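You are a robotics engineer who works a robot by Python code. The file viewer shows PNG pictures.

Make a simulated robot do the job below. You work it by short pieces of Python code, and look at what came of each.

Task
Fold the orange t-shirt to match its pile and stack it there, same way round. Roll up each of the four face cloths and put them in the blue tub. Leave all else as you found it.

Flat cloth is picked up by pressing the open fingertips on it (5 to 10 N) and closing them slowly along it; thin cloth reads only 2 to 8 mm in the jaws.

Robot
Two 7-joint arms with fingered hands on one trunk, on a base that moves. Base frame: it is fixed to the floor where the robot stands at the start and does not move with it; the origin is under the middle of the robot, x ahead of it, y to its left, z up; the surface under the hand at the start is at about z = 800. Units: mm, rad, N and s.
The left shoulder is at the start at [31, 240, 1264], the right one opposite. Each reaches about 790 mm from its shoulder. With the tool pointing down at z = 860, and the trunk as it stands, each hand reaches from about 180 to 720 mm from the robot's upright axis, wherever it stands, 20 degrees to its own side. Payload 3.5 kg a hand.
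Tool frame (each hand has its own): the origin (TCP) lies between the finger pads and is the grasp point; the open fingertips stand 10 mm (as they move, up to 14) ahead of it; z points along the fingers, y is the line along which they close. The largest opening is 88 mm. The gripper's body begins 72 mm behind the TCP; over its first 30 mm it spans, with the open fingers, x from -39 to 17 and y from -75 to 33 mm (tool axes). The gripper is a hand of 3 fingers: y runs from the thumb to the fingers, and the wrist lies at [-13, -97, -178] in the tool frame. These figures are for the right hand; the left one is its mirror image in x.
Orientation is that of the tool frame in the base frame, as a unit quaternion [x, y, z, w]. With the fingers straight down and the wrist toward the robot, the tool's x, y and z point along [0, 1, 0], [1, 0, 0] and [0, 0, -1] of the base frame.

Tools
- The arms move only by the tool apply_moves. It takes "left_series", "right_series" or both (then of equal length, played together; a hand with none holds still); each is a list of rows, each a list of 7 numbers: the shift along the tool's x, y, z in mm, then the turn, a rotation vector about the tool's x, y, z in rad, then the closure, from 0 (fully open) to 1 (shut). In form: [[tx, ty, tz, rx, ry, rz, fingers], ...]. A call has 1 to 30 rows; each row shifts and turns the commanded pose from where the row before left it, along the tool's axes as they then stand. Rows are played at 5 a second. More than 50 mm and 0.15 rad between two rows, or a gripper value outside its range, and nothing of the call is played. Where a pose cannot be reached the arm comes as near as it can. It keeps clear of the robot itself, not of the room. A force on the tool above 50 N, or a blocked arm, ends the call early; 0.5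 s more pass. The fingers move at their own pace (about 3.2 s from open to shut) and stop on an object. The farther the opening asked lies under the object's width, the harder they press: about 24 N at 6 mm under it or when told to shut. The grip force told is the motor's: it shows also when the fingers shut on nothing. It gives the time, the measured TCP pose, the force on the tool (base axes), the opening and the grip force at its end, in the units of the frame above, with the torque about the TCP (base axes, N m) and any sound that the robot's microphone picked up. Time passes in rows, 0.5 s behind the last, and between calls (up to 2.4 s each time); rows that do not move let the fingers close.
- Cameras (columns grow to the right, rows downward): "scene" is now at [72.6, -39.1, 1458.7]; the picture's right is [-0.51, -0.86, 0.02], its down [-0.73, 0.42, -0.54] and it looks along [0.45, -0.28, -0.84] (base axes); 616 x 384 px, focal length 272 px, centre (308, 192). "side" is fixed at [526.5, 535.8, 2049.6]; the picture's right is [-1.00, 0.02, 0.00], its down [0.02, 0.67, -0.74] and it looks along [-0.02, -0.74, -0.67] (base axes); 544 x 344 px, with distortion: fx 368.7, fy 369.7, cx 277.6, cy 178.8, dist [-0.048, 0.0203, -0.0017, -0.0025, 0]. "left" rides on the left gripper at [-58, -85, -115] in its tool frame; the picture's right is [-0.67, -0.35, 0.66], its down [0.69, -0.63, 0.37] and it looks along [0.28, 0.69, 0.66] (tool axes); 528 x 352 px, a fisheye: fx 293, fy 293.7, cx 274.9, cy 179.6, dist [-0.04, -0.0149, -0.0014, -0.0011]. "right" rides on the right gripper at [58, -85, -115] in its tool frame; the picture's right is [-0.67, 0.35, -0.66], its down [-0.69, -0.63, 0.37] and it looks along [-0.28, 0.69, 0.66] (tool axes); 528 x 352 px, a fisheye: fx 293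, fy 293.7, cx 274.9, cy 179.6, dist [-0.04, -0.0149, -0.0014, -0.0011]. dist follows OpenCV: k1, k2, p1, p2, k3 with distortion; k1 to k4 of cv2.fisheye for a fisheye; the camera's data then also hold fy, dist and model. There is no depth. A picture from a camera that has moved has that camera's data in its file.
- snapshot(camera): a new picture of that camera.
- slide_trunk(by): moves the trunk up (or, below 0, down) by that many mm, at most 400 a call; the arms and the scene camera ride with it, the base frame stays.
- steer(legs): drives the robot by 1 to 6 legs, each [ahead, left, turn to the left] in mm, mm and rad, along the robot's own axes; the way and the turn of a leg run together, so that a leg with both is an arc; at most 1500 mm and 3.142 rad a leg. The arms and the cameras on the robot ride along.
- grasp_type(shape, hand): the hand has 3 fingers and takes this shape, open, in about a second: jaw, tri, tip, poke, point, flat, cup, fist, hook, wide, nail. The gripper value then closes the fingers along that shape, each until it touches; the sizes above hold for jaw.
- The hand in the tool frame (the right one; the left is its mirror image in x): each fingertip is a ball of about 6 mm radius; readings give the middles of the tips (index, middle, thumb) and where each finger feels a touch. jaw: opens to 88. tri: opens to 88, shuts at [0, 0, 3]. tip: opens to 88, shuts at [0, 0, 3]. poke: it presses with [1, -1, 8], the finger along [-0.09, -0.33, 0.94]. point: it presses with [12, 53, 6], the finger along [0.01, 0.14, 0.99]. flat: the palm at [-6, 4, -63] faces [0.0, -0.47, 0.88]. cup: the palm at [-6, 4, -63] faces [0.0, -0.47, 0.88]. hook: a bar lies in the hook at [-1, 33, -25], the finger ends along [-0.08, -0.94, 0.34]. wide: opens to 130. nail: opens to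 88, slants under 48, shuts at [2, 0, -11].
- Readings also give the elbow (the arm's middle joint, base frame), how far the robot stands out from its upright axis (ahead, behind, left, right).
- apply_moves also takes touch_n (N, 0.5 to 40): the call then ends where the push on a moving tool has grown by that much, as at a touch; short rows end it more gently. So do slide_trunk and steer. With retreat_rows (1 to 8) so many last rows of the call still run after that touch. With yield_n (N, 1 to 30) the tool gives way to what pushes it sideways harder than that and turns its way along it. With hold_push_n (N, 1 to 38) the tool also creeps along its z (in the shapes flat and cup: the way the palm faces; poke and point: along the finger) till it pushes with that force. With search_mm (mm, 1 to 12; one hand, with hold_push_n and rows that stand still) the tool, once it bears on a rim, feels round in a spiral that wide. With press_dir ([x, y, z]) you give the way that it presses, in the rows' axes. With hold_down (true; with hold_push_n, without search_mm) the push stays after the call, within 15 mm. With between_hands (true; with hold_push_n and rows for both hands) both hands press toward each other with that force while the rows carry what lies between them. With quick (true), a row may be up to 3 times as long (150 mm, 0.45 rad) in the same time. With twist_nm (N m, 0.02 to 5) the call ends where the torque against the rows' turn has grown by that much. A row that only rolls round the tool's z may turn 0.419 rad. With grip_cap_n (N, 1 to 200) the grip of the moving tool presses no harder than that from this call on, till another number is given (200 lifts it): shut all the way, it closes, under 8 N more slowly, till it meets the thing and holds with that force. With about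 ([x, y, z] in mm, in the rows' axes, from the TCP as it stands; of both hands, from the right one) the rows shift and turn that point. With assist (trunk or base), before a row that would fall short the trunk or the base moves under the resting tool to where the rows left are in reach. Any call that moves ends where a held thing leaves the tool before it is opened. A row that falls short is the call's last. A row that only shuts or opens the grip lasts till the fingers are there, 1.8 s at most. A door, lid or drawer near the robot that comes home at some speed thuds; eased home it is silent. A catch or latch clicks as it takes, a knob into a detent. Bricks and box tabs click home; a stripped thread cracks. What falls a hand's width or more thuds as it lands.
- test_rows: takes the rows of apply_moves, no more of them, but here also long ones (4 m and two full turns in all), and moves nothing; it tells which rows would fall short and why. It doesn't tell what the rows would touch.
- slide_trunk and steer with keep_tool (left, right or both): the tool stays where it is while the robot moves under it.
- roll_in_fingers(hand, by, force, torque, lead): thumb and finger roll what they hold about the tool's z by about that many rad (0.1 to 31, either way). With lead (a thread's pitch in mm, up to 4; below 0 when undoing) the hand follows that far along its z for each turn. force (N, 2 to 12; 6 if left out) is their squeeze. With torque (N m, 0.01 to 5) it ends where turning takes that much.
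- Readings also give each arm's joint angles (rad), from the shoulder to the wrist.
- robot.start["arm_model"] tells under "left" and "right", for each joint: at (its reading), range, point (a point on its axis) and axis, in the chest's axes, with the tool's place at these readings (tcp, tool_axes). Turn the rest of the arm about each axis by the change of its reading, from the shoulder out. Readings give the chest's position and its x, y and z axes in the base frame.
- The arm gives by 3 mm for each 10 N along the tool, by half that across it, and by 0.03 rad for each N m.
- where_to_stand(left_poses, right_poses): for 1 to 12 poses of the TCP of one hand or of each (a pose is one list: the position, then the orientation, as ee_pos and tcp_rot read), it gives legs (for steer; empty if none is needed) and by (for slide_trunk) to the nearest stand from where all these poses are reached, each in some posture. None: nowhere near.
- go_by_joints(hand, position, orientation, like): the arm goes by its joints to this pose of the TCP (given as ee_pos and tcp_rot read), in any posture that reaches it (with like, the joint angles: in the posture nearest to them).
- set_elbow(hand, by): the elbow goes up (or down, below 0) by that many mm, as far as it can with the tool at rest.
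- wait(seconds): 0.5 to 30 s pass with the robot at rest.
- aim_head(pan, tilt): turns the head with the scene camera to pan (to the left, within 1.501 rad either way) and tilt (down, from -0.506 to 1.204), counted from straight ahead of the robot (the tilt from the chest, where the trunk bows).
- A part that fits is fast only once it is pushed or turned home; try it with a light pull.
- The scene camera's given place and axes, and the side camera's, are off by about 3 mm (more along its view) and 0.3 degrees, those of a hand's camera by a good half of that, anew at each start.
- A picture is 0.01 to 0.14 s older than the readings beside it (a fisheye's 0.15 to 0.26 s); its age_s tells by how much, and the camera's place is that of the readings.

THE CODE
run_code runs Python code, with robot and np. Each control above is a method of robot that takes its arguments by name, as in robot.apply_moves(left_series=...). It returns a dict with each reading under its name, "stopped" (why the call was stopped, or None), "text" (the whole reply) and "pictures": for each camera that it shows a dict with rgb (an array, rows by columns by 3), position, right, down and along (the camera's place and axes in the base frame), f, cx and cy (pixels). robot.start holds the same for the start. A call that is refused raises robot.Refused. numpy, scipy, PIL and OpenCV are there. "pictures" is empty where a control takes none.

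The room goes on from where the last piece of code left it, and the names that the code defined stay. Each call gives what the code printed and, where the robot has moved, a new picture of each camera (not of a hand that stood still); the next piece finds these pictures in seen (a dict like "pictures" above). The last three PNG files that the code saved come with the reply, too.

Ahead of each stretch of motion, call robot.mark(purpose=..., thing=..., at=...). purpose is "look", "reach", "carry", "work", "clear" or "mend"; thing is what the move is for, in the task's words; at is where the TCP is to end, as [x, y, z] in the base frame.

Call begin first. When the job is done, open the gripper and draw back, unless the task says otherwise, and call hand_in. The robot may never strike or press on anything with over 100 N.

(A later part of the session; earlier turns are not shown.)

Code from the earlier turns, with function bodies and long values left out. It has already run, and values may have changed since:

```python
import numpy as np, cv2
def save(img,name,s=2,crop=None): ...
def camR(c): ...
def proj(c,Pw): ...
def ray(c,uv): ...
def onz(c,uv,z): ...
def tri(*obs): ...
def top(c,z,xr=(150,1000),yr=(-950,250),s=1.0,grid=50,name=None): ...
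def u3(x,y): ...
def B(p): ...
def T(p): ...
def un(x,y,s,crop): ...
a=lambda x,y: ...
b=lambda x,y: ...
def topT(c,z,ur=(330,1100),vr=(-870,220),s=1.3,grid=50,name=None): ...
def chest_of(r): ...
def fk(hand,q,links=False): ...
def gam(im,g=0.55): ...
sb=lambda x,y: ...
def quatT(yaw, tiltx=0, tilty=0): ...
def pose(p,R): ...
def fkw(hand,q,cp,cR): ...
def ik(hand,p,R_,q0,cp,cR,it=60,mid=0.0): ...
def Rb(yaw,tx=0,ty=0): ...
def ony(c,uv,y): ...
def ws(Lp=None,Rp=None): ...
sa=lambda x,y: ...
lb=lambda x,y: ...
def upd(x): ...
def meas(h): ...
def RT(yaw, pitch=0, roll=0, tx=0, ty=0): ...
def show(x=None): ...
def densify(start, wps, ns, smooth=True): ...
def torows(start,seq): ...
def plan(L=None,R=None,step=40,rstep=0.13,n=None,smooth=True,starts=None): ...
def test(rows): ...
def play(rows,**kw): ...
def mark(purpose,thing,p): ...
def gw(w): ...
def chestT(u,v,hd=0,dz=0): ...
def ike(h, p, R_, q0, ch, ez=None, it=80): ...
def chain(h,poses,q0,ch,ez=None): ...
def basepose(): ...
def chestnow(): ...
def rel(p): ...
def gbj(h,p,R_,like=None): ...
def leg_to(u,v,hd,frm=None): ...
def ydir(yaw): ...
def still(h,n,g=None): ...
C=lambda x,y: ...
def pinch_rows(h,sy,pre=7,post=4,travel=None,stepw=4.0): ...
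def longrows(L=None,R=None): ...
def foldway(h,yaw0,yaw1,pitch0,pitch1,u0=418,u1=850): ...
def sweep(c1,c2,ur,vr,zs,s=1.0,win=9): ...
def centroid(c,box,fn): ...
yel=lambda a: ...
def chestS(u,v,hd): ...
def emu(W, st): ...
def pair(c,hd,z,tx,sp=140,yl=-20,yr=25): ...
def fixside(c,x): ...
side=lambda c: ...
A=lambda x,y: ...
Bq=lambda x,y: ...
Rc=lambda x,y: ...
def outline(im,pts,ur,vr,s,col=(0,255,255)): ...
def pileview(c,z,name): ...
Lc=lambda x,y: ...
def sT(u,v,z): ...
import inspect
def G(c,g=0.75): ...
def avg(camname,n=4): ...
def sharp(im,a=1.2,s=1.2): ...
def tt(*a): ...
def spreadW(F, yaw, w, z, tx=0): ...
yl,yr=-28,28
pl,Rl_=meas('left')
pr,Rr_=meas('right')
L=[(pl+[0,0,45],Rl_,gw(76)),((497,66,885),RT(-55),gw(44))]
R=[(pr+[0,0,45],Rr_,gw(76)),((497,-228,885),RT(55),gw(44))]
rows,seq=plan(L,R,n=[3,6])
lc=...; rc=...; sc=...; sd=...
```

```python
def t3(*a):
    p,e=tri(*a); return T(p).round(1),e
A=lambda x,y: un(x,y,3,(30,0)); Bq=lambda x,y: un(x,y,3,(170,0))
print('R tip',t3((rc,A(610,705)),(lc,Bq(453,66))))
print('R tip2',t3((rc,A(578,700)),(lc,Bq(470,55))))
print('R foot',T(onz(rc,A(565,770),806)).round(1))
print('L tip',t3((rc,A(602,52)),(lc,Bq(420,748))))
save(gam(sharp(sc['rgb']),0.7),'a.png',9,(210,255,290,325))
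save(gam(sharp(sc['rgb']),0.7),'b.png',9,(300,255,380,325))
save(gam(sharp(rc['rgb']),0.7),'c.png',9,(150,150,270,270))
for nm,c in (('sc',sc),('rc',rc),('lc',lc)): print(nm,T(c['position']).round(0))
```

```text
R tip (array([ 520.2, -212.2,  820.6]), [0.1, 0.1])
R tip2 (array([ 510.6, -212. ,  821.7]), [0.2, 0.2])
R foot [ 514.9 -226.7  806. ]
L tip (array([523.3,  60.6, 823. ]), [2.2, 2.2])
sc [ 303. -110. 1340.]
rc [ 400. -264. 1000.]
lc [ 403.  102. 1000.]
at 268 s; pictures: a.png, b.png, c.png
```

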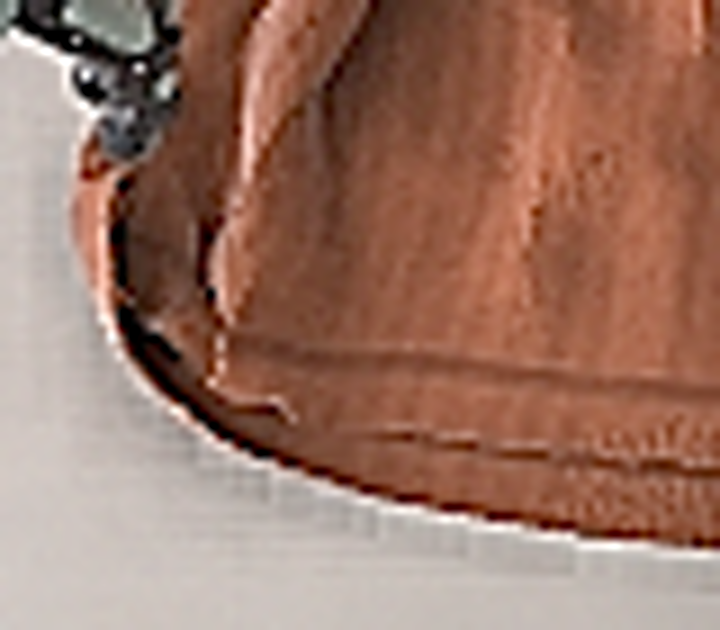

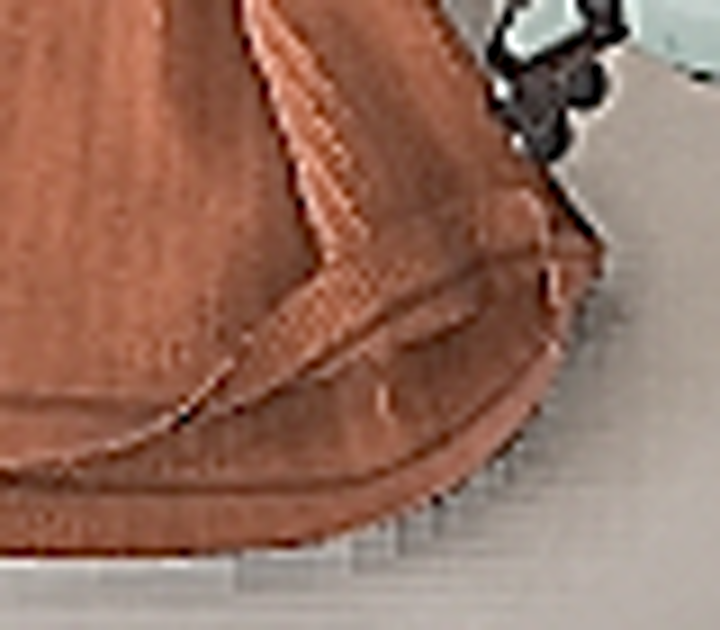

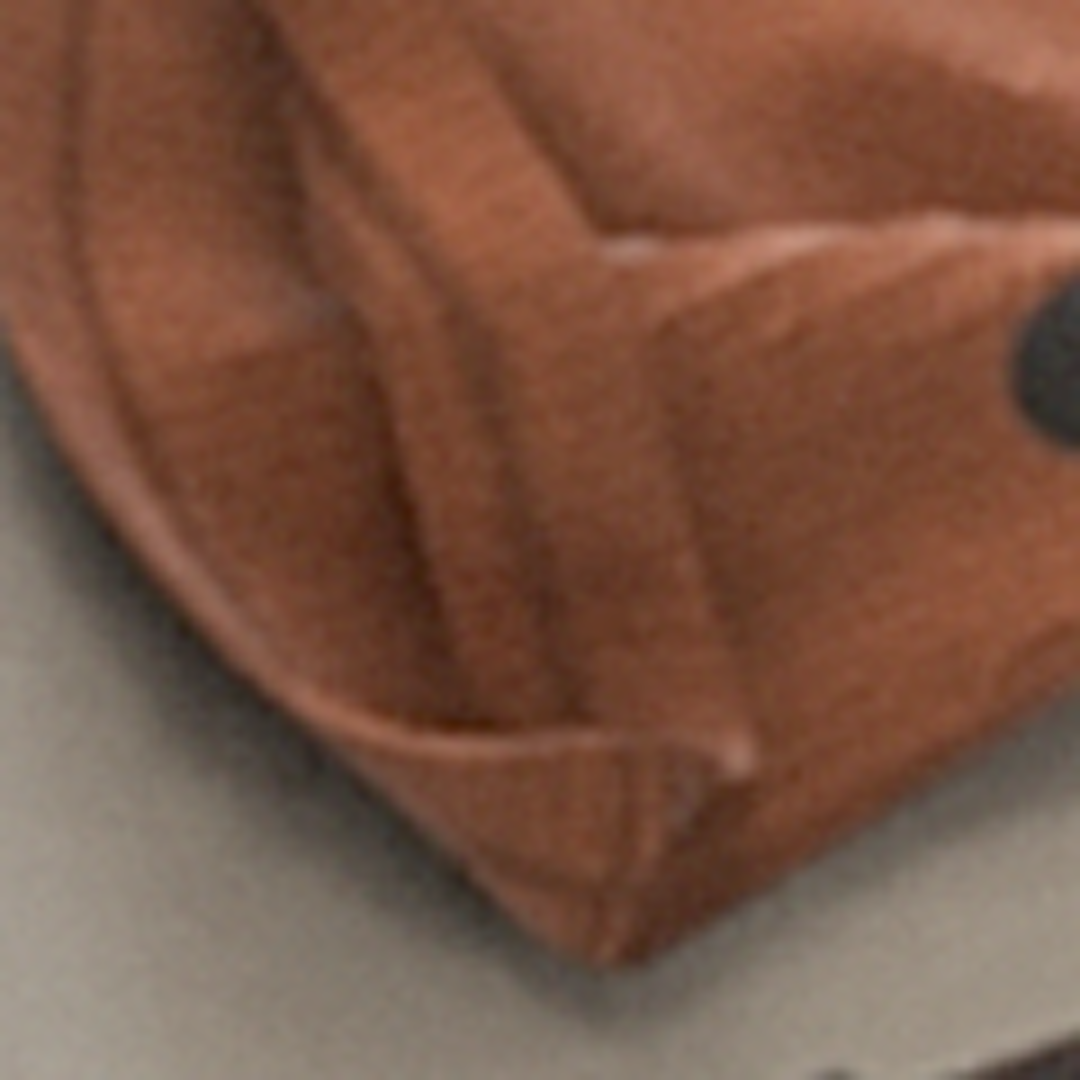

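```python
pL=np.array([514,63,816.]); pR=np.array([508,-215,816.])
RL=RT(-62); RR=RT(62)
foldR=[(pR,RR,1),((497,-192,858),RT(68),1),((483,-145,862),RT(78),1),((476,-107,830),RT(85),1)]
foldL=[(pL,RL,1),((500,38,858),RT(-68),1),((485,-8,862),RT(-78),1),((477,-45,830),RT(-85),1)]
test(longrows(R=foldR)); test(longrows(L=foldL))
rows,seq=plan([(pL+[0,0,30],RL,gw(31)),(pL,RL,gw(31))],[(pR+[0,0,30],RR,gw(31)),(pR,RR,gw(31))],n=[3,3])
if test(rows):
    mark('reach','orange t-shirt',pR)
    x=play(rows); show()
```

```text
4 rows; ['every row is in reach']
4 rows; ['every row is in reach']
6 rows; ['every row is in reach']
t 269.8 stopped: None
left p [513.3  62.6 816. ] y [ 0.47 -0.88 -0.  ] z [ 0.  0. -1.] F [0. 0. 2.] w 30.2 f 0.1 elb [ 307.  386. 1000.] q [0.433, 1.124, -0.63, 2.281, 1.374, -1.129, 0.243]
right p [ 507.8 -214.7  815.4] y [0.47 0.88 0.  ] z [-0.  0. -1.] F [-2.4 -1.1  0.8] w 31.0 f 0.0 elb [ 431. -564. 1117.] q [1.304, 1.162, -1.644, 2.307, 0.859, -0.723, 0.923]
base [ 143. -110.] -0.0 chest [ 167. -109. 1137.] [0.9329, -0.3251, -0.1547] [-215.0, 239.0] [400.0, 260.0, 570.0, 530.0]
  > left joints allow a turn about the tool's z of: [4.538, -2.094]
  > right joints allow a turn about the tool's z of: [1.396, -0.349]
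at 270 s; pictures: scene, right, left, side
```

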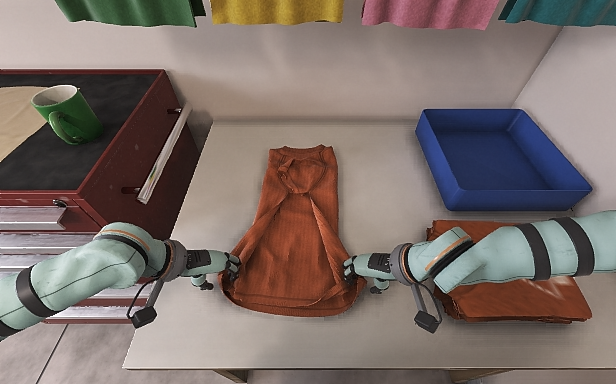

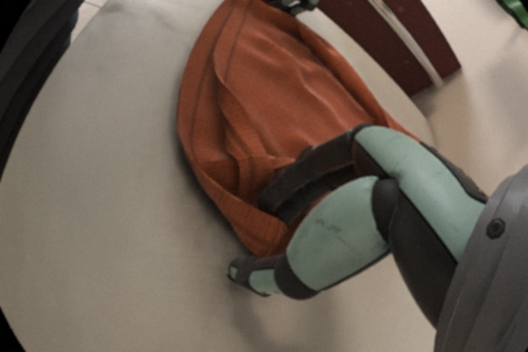

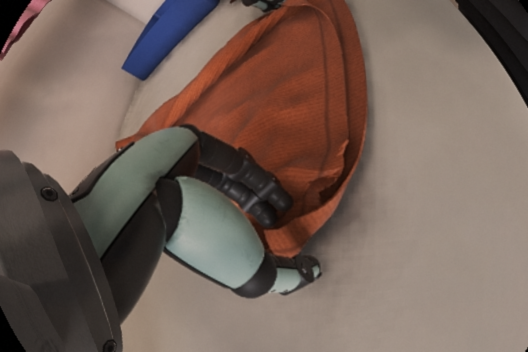

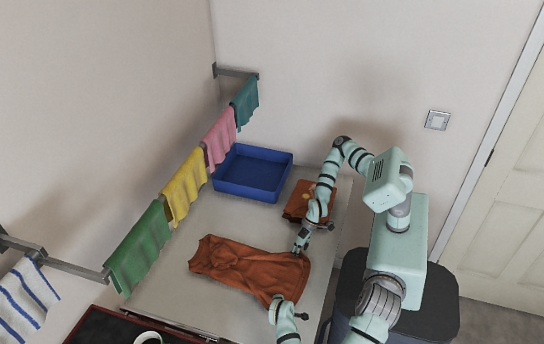

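```python
mark('work','orange t-shirt',foldR[-1][0])
x=play({'left':pinch_rows('left',1,pre=0,post=2,travel=3),'right':pinch_rows('right',1,pre=0,post=2,travel=3)}); show()
rows,seq=plan(R=foldR[1:],n=[4,3,4])
x=play(rows); show()
```

```text
t 274.0 stopped: None
left p [514.9  60.5 815.7] y [ 0.47 -0.88 -0.  ] z [ 0.  0. -1.] F [-0.3 -0.2  0.7] w 0.9 f 23.9 elb [308. 384. 999.] q [0.442, 1.115, -0.635, 2.276, 1.372, -1.134, 0.25]
right p [ 509.4 -212.3  815.4] y [0.47 0.88 0.  ] z [-0.  0. -1.] F [-2.4 -0.2  0.5] w 0.0 f 23.7 elb [ 434. -562. 1116.] q [1.307, 1.152, -1.642, 2.3, 0.864, -0.728, 0.925]
base [ 143. -110.] -0.0 chest [ 167. -109. 1137.] [0.9329, -0.3252, -0.1546] [-215.0, 239.0] [400.0, 260.0, 570.0, 520.0]
  > left_mean force: [-0.77, 0.42, 0.34]
  > right_mean force: [-2.42, 0.48, 0.72]
  > left joints allow a turn about the tool's z of: [4.538, -2.094]
  > right joints allow a turn about the tool's z of: [1.396, -0.349]
t 276.9 stopped: None
left p [514.9  60.9 815.5] y [ 0.47 -0.88 -0.  ] z [ 0.  0. -1.] F [-0.2  0.3  0.1] w 0.0 f 24.1 elb [308. 384. 999.] q [0.442, 1.115, -0.635, 2.278, 1.37, -1.134, 0.25]
right p [ 476.  -106.   829.9] y [ 0.09  1.   -0.  ] z [-0. -0. -1.] F [-2.8  0.3  0.1] w 0.0 f 23.9 elb [ 500. -468. 1121.] q [1.508, 0.812, -1.695, 2.194, 1.115, -0.691, 0.648]
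base [ 143. -110.] -0.0 chest [ 167. -109. 1137.] [0.9328, -0.3252, -0.155] [-215.0, 239.0] [420.0, 260.0, 570.0, 430.0]
  > right joints allow a turn about the tool's z of: [1.396, -0.175]
at 277 s; pictures: scene, right, left, side
```

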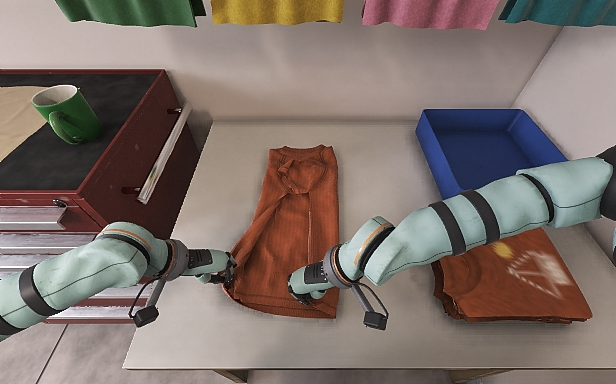

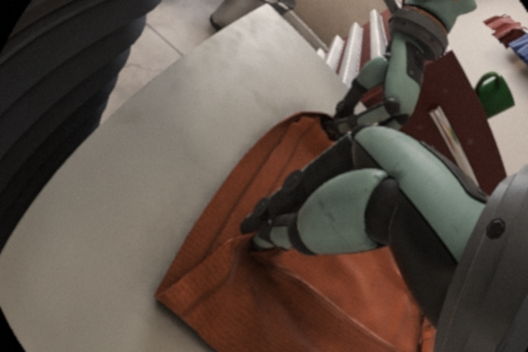

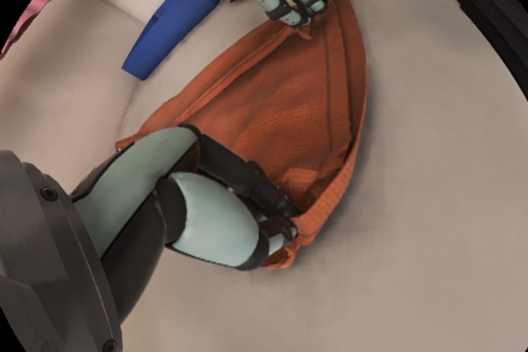

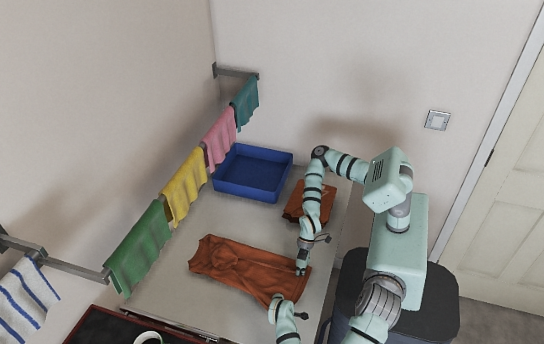

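```python
def tv(name='a.png',z=812,ur=(400,940),vr=(-290,130),s=2.0,cam='scene',n=1):
    c=avg(cam,n) if n>1 else robot.snapshot(camera=cam)['pictures'][cam]
    if cam=='side': c=side(c)
    d=dict(c); d['rgb']=gam(sharp(c['rgb'],.6),0.75); topT(d,z,ur,vr,s,name=name); return c
sc=tv('a.png'); rc=tv('b.png',cam='right',ur=(420,620),vr=(-220,60),s=3.5)
```

```text
at 282 s; pictures: a.png, b.png
```

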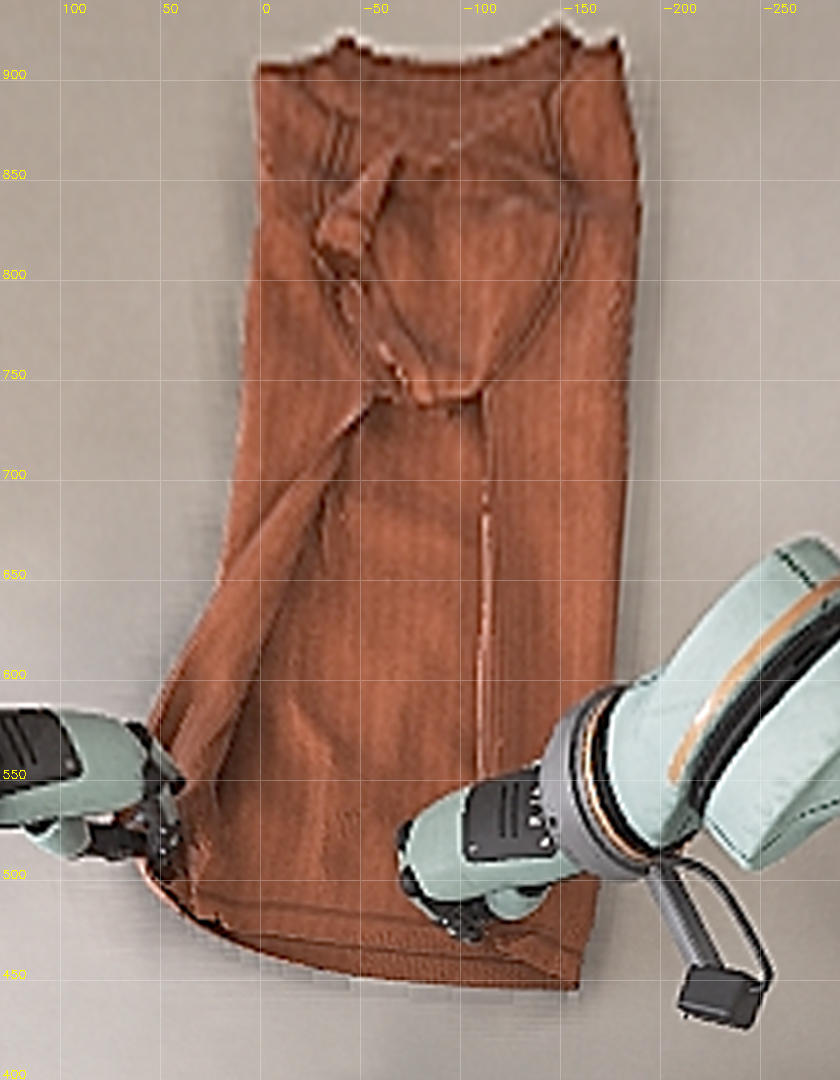

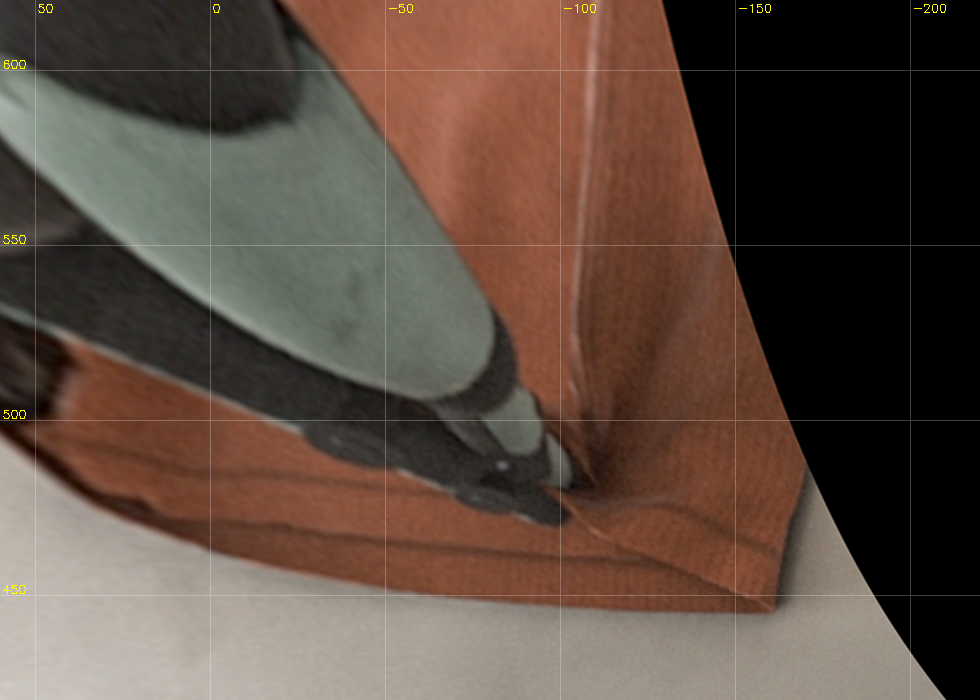

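```python
p,R_=meas('right')
W=[(p+[0,2,-2],R_,gw(24)),(p+[-16,4,-3],R_,gw(26)),(p+[-16,-5,45],R_,gw(30))]
rows,seq=plan(R=W,n=[4,3,2])
ok=test(rows)
mark('clear','orange t-shirt',W[-1][0])
x=play(rows)
Rw=[((540,-175,900),RT(60),gw(34)),((680,-200,905),RT(38,8),gw(34)),((790,-190,900),RT(25,12),gw(34))]
Lw=[((500,38,858),RT(-68),1),((484,-8,860),RT(-78),1),((472,-47,830),RT(-85),1)]
rows,seq=plan(Lw,Rw,n=[4,4,4])
if test(rows):
    mark('work','orange t-shirt',Lw[-1][0])
    x=play(rows); show()
    sc=tv('a.png')
```

```text
9 rows; ['every row is in reach']
12 rows; ['every row is in reach']
t 291.7 stopped: None
left p [472.1 -47.5 830.2] y [ 0.09 -1.    0.  ] z [-0.01 -0.   -1.  ] F [ 0.9 -0.3  1.3] w 0.0 f 23.9 elb [381. 319. 968.] q [0.707, 0.853, -0.873, 2.286, 1.471, -1.34, 0.209]
right p [ 790.8 -190.   900. ] y [0.89 0.43 0.19] z [ 0.21  0.   -0.98] F [-3.   0.7  0.4] w 34.2 f 0.1 elb [ 503. -463. 1142.] q [1.559, 0.815, -1.52, 1.525, 1.03, -0.843, 1.229]
base [ 143. -110.] -0.0 chest [ 168. -109. 1138.] [0.9329, -0.3252, -0.1546] [-215.0, 239.0] [690.0, 260.0, 500.0, 420.0]
  > left joints allow a turn about the tool's z of: [4.538, -2.094]
  > right joints allow a turn about the tool's z of: [1.571, -0.349]
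at 292 s; pictures: scene, right, left, side, a.png
```

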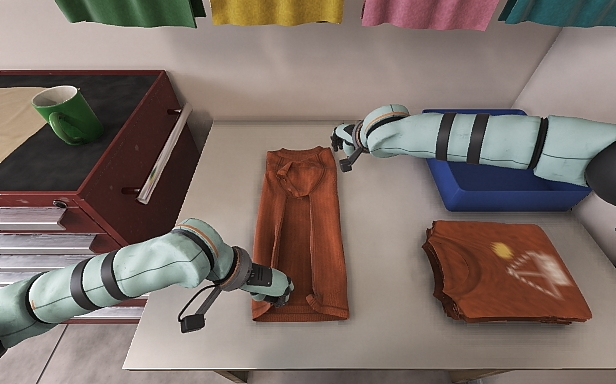

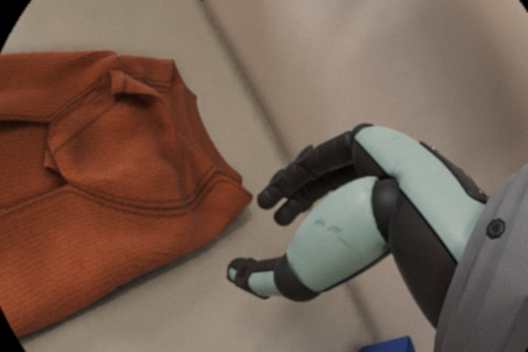

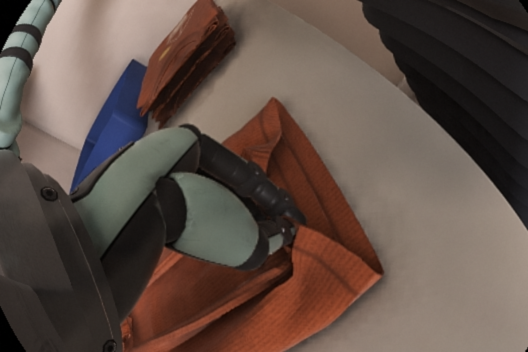

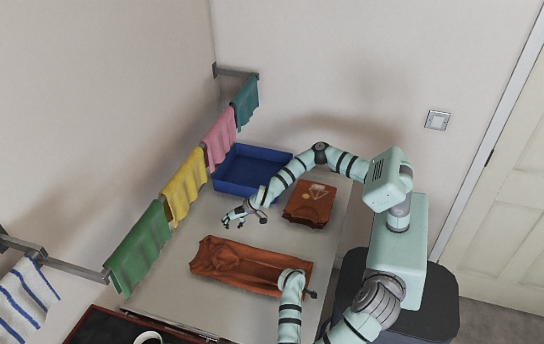

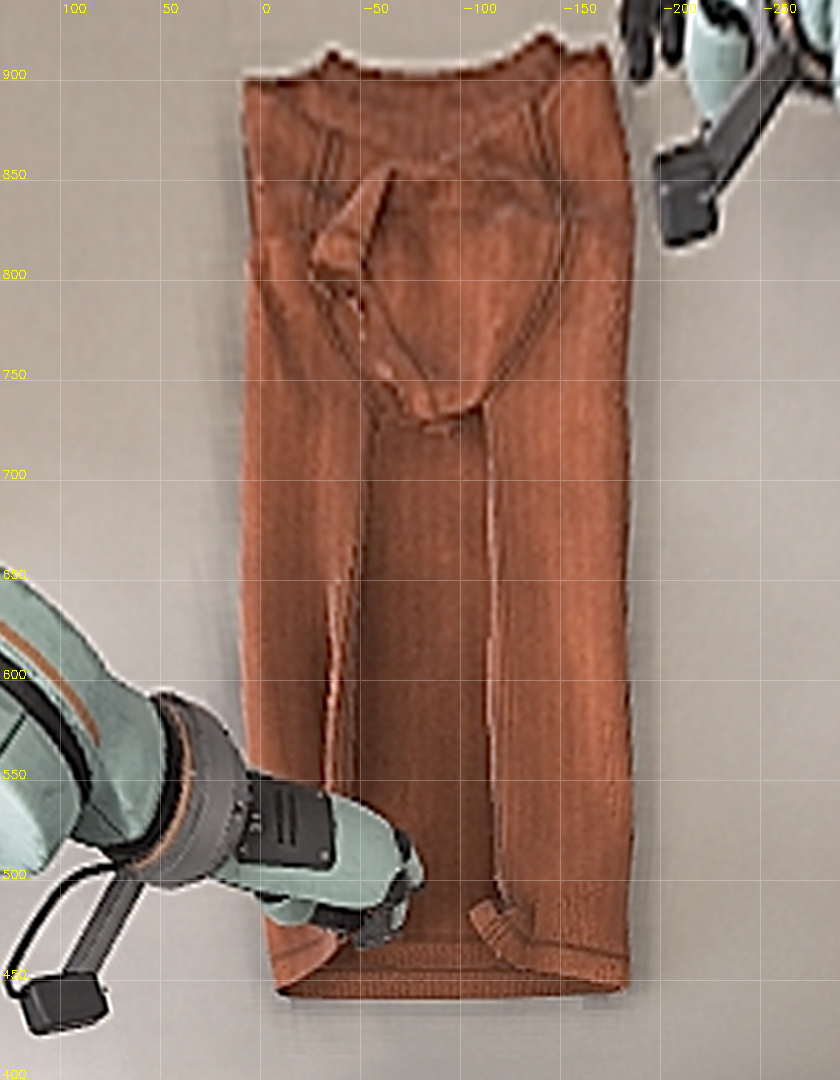

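```python
p,R_=meas('left')
W=[(p+[0,-1,-2],R_,gw(24)),(p+[-14,-2,-3],R_,gw(26)),(p+[-14,6,45],R_,gw(30))]
rows,seq=plan(L=W,n=[4,3,2])
mark('clear','orange t-shirt',W[-1][0])
if test(rows): x=play(rows)
W=[((560,15,900),RT(-60),gw(34)),((790,15,900),RT(-25,12),gw(34))]
rows,seq=plan(L=W,n=[4,7])
if test(rows):
    mark('reach','orange t-shirt',W[-1][0])
    x=play(rows); show()
    sc=tv('a.png'); rc=avg('right',2); lc=avg('left',2)
    save(gam(sharp(rc['rgb']),0.7),'b.png',4,(40,30,320,290))
    save(gam(sharp(lc['rgb']),0.7),'c.png',4,(220,30,500,290))
```

```text
9 rows; ['every row is in reach']
11 rows; ['every row is in reach']
t 300.6 stopped: None
left p [790.4  15.2 900.8] y [ 0.89 -0.42  0.19] z [ 0.21  0.   -0.98] F [-0.9 -1.1 -0.1] w 31.9 f 0.0 elb [ 460.  255. 1004.] q [1.014, 0.675, -0.672, 1.562, 1.004, -1.265, 0.763]
right p [ 790.5 -190.   900.6] y [0.88 0.43 0.19] z [ 0.21  0.   -0.98] F [-2.   0.8  1.2] w 34.2 f 0.1 elb [ 503. -464. 1142.] q [1.559, 0.817, -1.518, 1.531, 1.025, -0.846, 1.232]
base [ 143. -110.] -0.0 chest [ 168. -109. 1138.] [0.9329, -0.3251, -0.1551] [-215.0, 239.0] [690.0, 260.0, 440.0, 430.0]
  > left joints allow a turn about the tool's z of: [1.571, -2.269]
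at 301 s; pictures: scene, left, side, a.png, b.png, c.png
```

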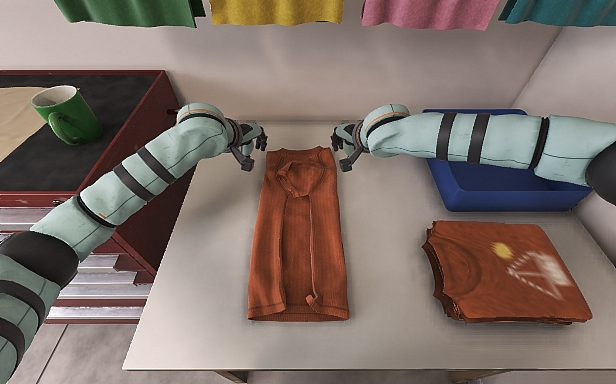

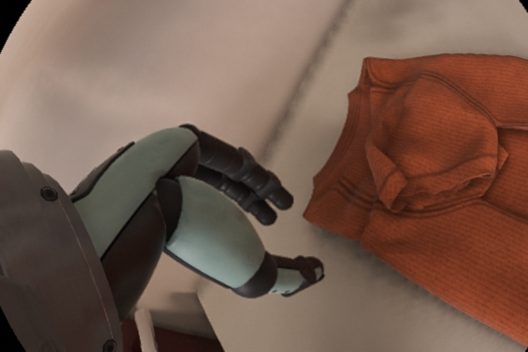

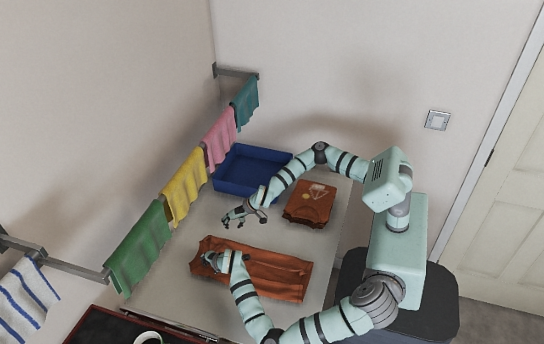

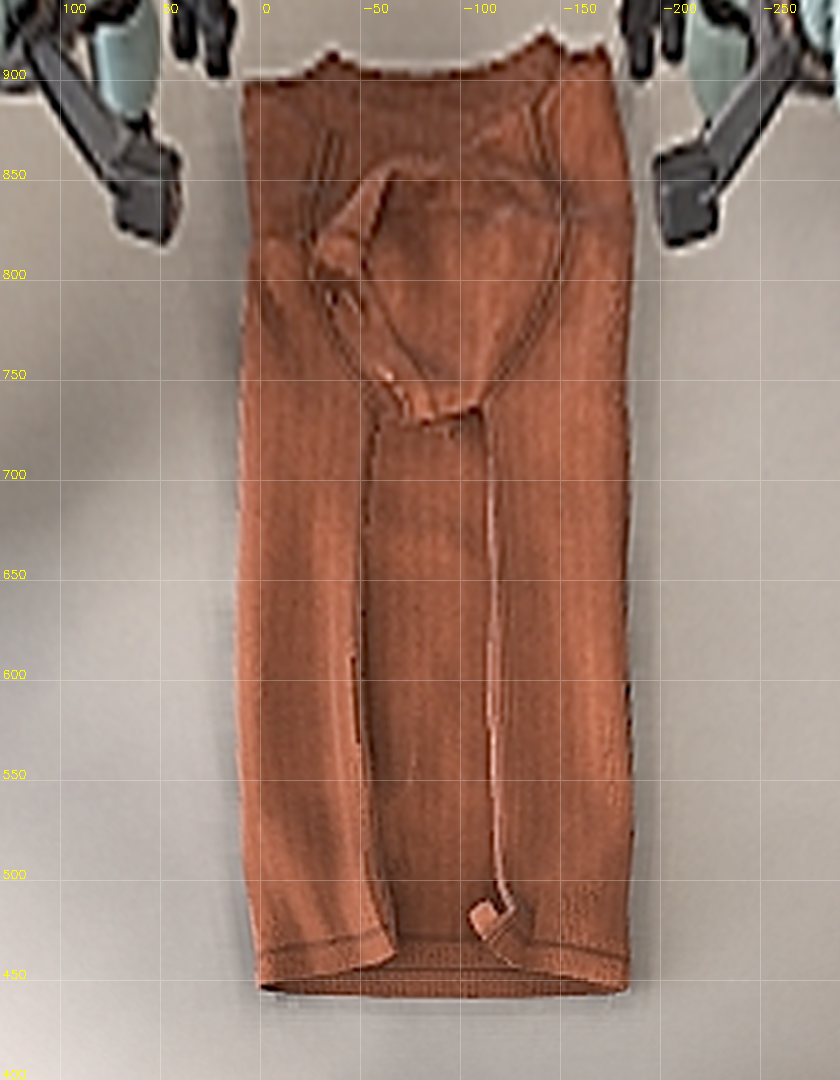

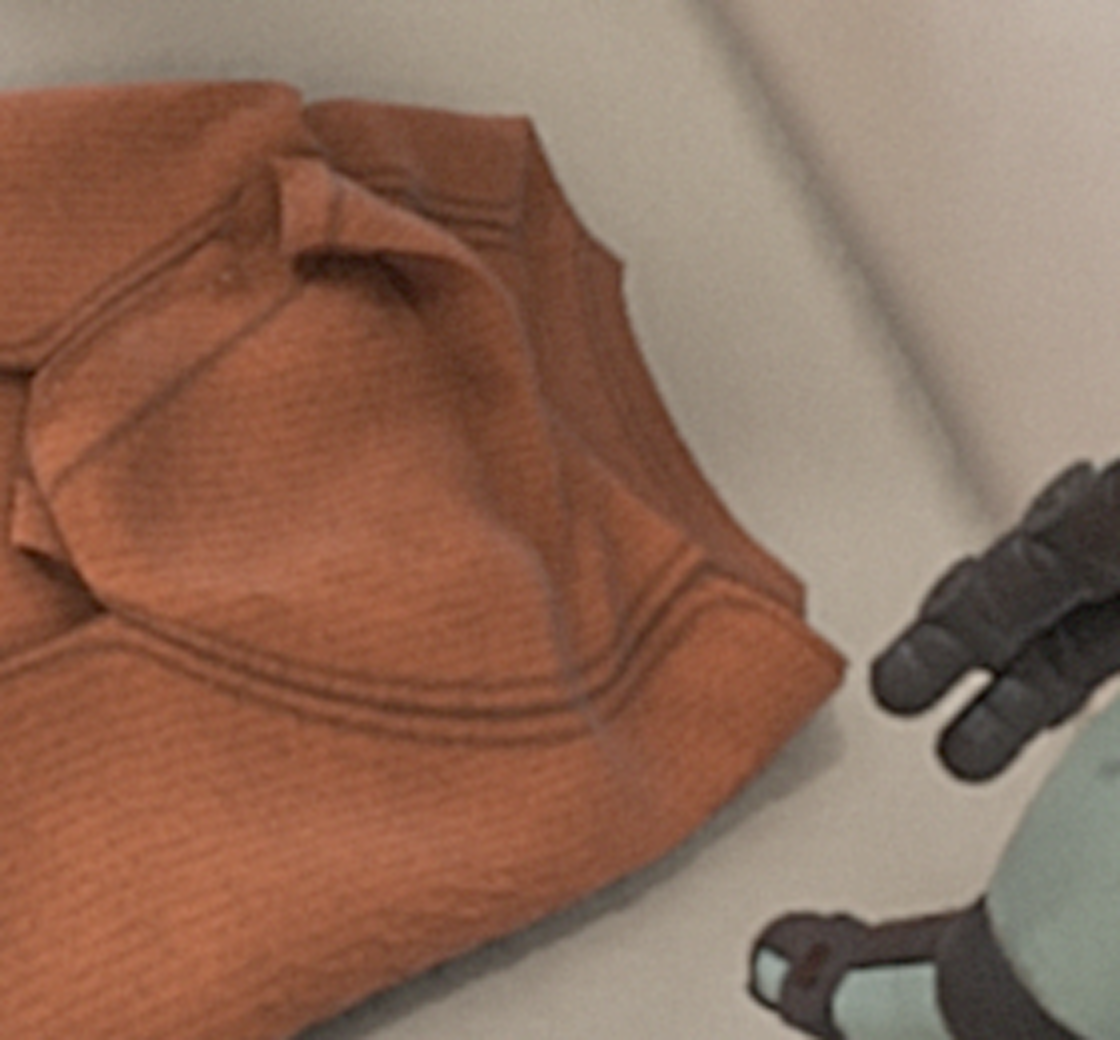

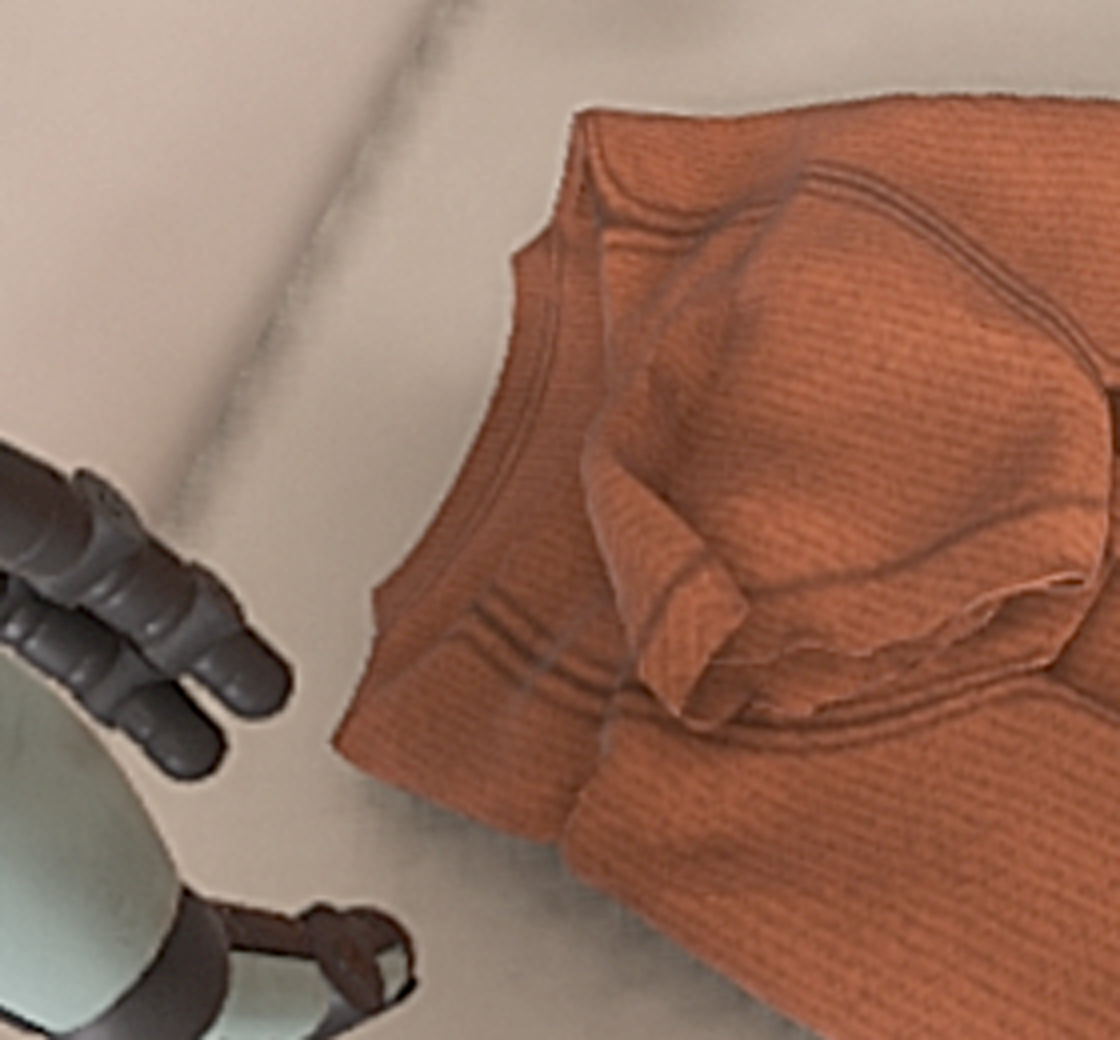

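```python
A=lambda x,y: un(x,y,4,(40,30)); Bq=lambda x,y: un(x,y,4,(220,30))
for nm,a_,b_ in (('Lsh',(527,118),(333,743)),('Ltip',(623,263),(373,592)),('Rtip',(803,590),(513,258)),('Rsh',(845,662),(578,112)),('Rseam',(712,560),(603,228)),('Lseam',(515,222),(475,612)),('Rhump',(595,718),(805,172)),('Rpit',(110,615),(1110,390)),('Lpit',(35,372),(1050,668))):
    print(nm,t3((rc,A(*a_)),(lc,Bq(*b_))))
Z,Q=sweep(rc,lc,(720,930),(-200,20),list(range(800,862,2)),1.0,7)
np.set_printoptions(linewidth=200)
print('   v',list(range(10,-191,-20)))
for u in range(900,729,-15):
    print(u,[int(Z[930-u,20-v]) if Q[930-u,20-v]>.45 else 0 for v in range(10,-191,-20)])
```

```text
Lsh (array([890.2,   7.1, 820.5]), [1.2, 1.2])
Ltip (array([922.5, -32.9, 806.6]), [1.5, 1.5])
Rtip (array([ 932.5, -141.5,  806.7]), [1.9, 1.9])
Rsh (array([ 889.2, -166.3,  838.3]), [1.6, 1.6])
Rseam (array([ 871.1, -132.7,  830.2]), [1.0, 1.0])
Lseam (array([864.8, -33.9, 822.3]), [0.2, 0.2])
Rhump (array([ 823.5, -155.2,  821.9]), [0.3, 0.3])
Rpit (array([ 737. , -109.6,  815.4]), [1.0, 1.0])
Lpit (array([735.6, -58.9, 810.8]), [1.1, 1.1])
   v [10, -10, -30, -50, -70, -90, -110, -130, -150, -170, -190]
900 [0, 0, 0, 820, 832, 0, 0, 0, 0, 0, 0]
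885 [802, 0, 0, 822, 840, 0, 0, 0, 0, 0, 816]
870 [810, 0, 820, 826, 856, 0, 818, 830, 832, 860, 812]
855 [810, 0, 818, 0, 836, 0, 0, 0, 818, 812, 810]
840 [812, 0, 0, 0, 856, 0, 0, 824, 820, 856, 808]
825 [812, 0, 800, 840, 844, 826, 826, 826, 824, 0, 810]
810 [0, 0, 834, 842, 844, 826, 828, 830, 824, 0, 810]
795 [0, 0, 834, 0, 832, 824, 0, 0, 822, 812, 812]
780 [0, 824, 816, 818, 820, 0, 824, 820, 814, 812, 812]
765 [820, 822, 814, 818, 820, 822, 822, 814, 814, 812, 812]
750 [818, 0, 814, 842, 824, 822, 816, 814, 0, 812, 810]
735 [816, 0, 0, 810, 822, 0, 816, 816, 0, 812, 810]
at 301 s; pictures: none, as the robot has not moved
```

```python
for u,yw,pt in ((888,8,0),(888,8,3),(888,0,0),(880,8,0),(872,8,0),(888,8,6)):
    L=[((u,-8,840),RT(-yw,pt),.6),((u,-8,808),RT(-yw,pt),.6)]; R=[((u,-160,840),RT(yw,pt),.6),((u,-160,808),RT(yw,pt),.6)]
    print(u,yw,pt,end=' '); test(longrows(L,R))
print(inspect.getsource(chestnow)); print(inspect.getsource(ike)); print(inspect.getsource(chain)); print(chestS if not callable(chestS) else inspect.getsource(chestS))
```

```text
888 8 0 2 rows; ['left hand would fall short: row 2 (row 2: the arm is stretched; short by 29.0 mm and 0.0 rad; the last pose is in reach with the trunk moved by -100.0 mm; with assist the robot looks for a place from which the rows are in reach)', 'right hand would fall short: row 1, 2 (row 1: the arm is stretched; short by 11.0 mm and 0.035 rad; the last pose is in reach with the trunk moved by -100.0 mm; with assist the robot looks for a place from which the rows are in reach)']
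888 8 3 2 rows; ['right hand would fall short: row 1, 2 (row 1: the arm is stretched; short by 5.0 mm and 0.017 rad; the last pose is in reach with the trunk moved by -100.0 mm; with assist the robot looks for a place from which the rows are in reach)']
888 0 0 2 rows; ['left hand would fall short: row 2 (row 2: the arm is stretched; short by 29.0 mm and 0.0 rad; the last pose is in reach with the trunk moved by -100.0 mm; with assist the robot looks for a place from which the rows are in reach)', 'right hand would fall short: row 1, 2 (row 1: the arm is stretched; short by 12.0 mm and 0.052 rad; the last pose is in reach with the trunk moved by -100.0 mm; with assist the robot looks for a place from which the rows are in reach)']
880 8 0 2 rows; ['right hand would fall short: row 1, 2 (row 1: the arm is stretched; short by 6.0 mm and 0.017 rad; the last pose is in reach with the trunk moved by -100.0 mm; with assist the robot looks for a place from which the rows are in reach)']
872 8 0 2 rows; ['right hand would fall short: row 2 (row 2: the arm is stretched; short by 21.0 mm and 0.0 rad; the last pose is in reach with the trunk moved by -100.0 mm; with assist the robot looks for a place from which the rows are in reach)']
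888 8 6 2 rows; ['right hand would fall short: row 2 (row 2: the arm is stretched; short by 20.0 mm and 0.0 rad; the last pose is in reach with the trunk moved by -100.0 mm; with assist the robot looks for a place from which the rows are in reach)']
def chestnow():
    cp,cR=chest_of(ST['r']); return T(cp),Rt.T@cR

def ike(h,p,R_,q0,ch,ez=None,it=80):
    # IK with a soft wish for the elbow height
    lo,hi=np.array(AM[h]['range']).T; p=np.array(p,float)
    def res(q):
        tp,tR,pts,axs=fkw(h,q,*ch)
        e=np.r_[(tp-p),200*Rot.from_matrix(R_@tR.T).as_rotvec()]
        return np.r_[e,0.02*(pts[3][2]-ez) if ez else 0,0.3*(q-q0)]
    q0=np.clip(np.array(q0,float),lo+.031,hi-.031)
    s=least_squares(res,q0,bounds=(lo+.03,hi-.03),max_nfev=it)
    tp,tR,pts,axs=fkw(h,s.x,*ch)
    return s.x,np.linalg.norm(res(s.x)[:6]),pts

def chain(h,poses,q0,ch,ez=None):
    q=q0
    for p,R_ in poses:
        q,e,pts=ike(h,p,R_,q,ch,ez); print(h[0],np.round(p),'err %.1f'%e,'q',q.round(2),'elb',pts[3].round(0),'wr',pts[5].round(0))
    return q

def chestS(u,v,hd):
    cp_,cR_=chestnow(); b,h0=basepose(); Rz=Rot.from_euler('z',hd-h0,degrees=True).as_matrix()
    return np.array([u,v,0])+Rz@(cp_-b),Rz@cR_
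at 301 s; pictures: scene, side
```

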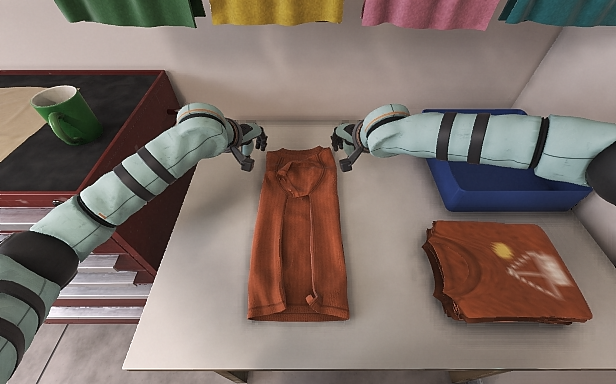

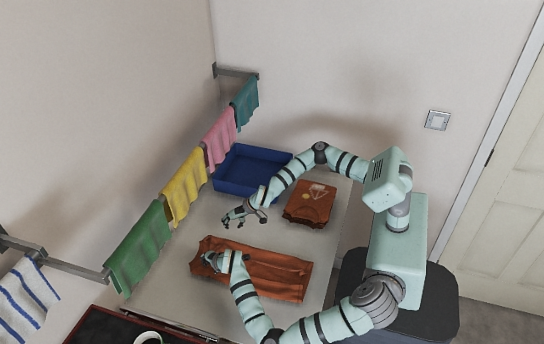

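```python
mark('reach','orange t-shirt',(888,-160,815))
x=upd(robot.slide_trunk(by=-110,keep_tool='both')); show()
for u,yw,pt in ((888,8,0),(892,8,-2),(888,14,0)):
    L=[((u,-8,850),RT(-yw,pt),.6),((u,-8,806),RT(-yw,pt),.6)]; R=[((u,-160,850),RT(yw,pt),.6),((u,-160,806),RT(yw,pt),.6)]
    print(u,yw,pt,end=' '); test(longrows(L,R))
```

```text
t 302.9 stopped: None
left p [790.2  15.4 901.7] y [ 0.89 -0.42  0.19] z [ 0.21  0.   -0.98] F [-1.  -1.6 -0.6] w 31.9 f 0.0 elb [523. 277. 929.] q [1.306, 0.846, -0.536, 1.845, 1.328, -1.688, 1.023]
right p [ 790.2 -189.9  901.9] y [0.88 0.43 0.19] z [ 0.21  0.   -0.98] F [-2.   0.5  0.6] w 34.2 f 0.1 elb [ 530. -495. 1083.] q [1.92, 1.056, -1.415, 1.822, 1.339, -1.129, 1.272]
base [ 143. -110.] -0.0 chest [ 218. -109. 1016.] [0.8951, -0.312, -0.3185] [-105.0, 349.0] [690.0, 260.0, 460.0, 450.0]
888 8 0 2 rows; ['every row is in reach']
892 8 -2 2 rows; ['every row is in reach']
888 14 0 2 rows; ['every row is in reach']
at 303 s; pictures: scene, side
```

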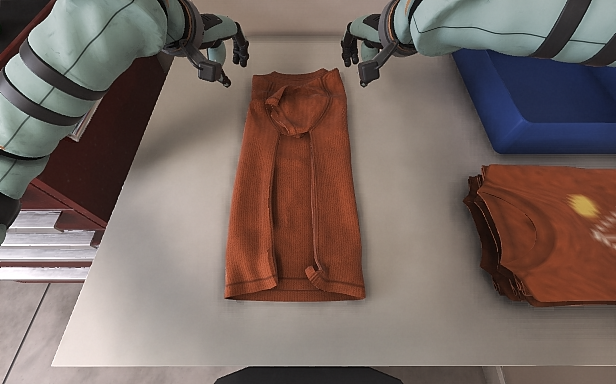

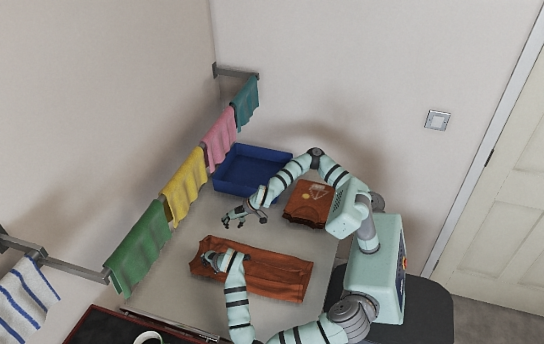

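```python
pL=np.array([887,-8,822.]); pR=np.array([892,-159,822.]); RL=RT(-9,-1); RR=RT(9,-1)
rows,seq=plan([(pL+[0,0,52],RL,gw(35)),(pL,RL,gw(35))],[(pR+[0,0,52],RR,gw(35)),(pR,RR,gw(35))],n=[5,4])
if test(rows):
    x=play(rows); show()
```

```text
9 rows; ['every row is in reach']
t 305.2 stopped: None
left p [887.2  -7.9 821.2] y [ 0.99 -0.16 -0.02] z [-0.02  0.   -1.  ] F [-0.9 -0.2  1.7] w 32.8 f 0.0 elb [562. 179. 935.] q [1.487, 0.545, -0.658, 1.134, 1.189, -1.574, 0.998]
right p [ 893.3 -159.   820.9] y [ 0.99  0.15 -0.02] z [-0.02 -0.   -1.  ] F [-2.  -2.3 -0.2] w 35.7 f 0.0 elb [ 577. -371. 1030.] q [1.866, 0.581, -1.433, 0.995, 1.559, -1.157, 1.115]
base [ 143. -110.] -0.0 chest [ 219. -109. 1015.] [0.8948, -0.3119, -0.3194] [-105.0, 349.0] [800.0, 260.0, 370.0, 330.0]
  > left joints allow a turn about the tool's z of: [1.047, -1.047]
  > right joints allow a turn about the tool's z of: [0.873, -0.873]
at 306 s; pictures: scene, right, left, side
```

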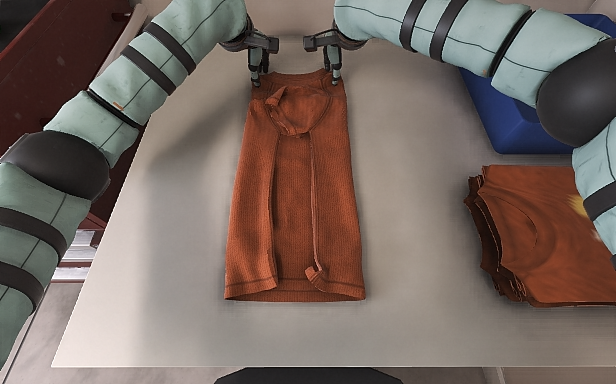

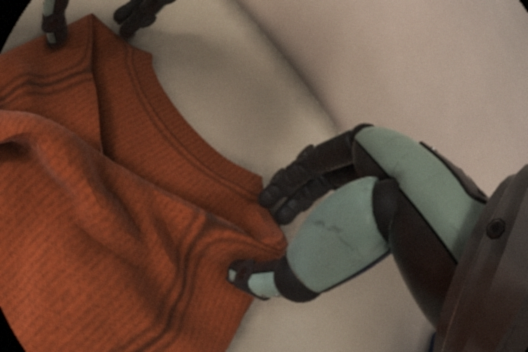

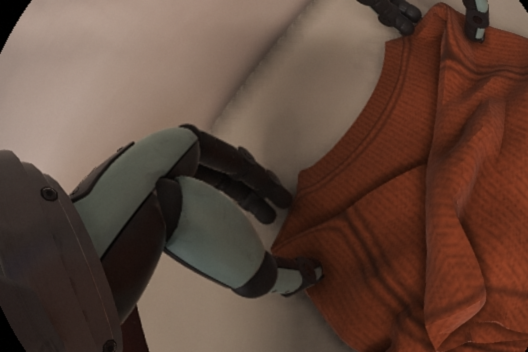

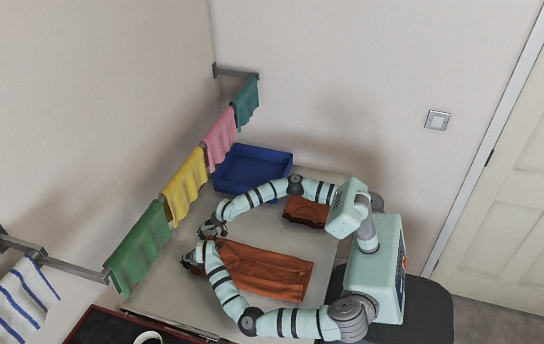

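```python
mark('work','orange t-shirt',(880,-160,811))
x=play({'left':pinch_rows('left',-1,pre=6,post=3,travel=11),'right':pinch_rows('right',-1,pre=6,post=3,travel=11)},hold_push_n=6); show()
pl,Rl_=meas('left'); pr,Rr_=meas('right')
rows,seq=plan([(pl+[-6,0,25],Rl_,1),((835,pl[1],872),Rl_,1)],[(pr+[-6,0,25],Rr_,1),((839,pr[1],872),Rr_,1)],n=[2,4])
mark('work','orange t-shirt',(839,pr[1],872))
x=play(rows); show()
```

```text
t 310.1 stopped: None
left p [876.1  -5.7 810.6] y [ 0.99 -0.16 -0.01] z [-0.01  0.   -1.  ] F [ 1.  -0.2  5.6] w 8.7 f 23.7 elb [557. 188. 924.] q [1.442, 0.562, -0.661, 1.201, 1.176, -1.58, 1.03]
right p [ 881.2 -159.8  811.1] y [ 0.99  0.15 -0.01] z [-0.01  0.   -1.  ] F [-0.6  2.6  6.7] w 10.4 f 24.5 elb [ 577. -381. 1027.] q [1.845, 0.614, -1.443, 1.077, 1.518, -1.15, 1.178]
base [ 143. -110.] -0.0 chest [ 217. -109. 1016.] [0.8955, -0.3121, -0.3174] [-105.0, 349.0] [780.0, 260.0, 380.0, 340.0]
  > left_mean force: [0.63, -0.33, 5.78]
  > right_mean force: [0.98, 1.29, 6.71]
  > left joints allow a turn about the tool's z of: [1.047, -1.222]
  > right joints allow a turn about the tool's z of: [0.873, -0.873]
t 311.8 stopped: None
left p [834.9  -6.2 869.4] y [ 0.99 -0.16 -0.02] z [-0.02  0.   -1.  ] F [ 0.8 -2.1 -0.8] w 4.9 f 24.2 elb [555. 211. 939.] q [1.457, 0.649, -0.62, 1.459, 1.349, -1.852, 1.248]
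right p [ 839.5 -160.9  870.2] y [ 0.99  0.15 -0.02] z [-0.02 -0.   -1.  ] F [-1.1  1.6  0.2] w 5.5 f 24.3 elb [ 567. -414. 1067.] q [1.939, 0.757, -1.426, 1.36, 1.595, -1.319, 1.361]
base [ 143. -110.] -0.0 chest [ 218. -109. 1015.] [0.8949, -0.3119, -0.3193] [-105.0, 349.0] [740.0, 260.0, 400.0, 370.0]
  > left joints allow a turn about the tool's z of: [1.571, -1.571]
  > right joints allow a turn about the tool's z of: [1.396, -1.396]
at 312 s; pictures: scene, right, left, side
```

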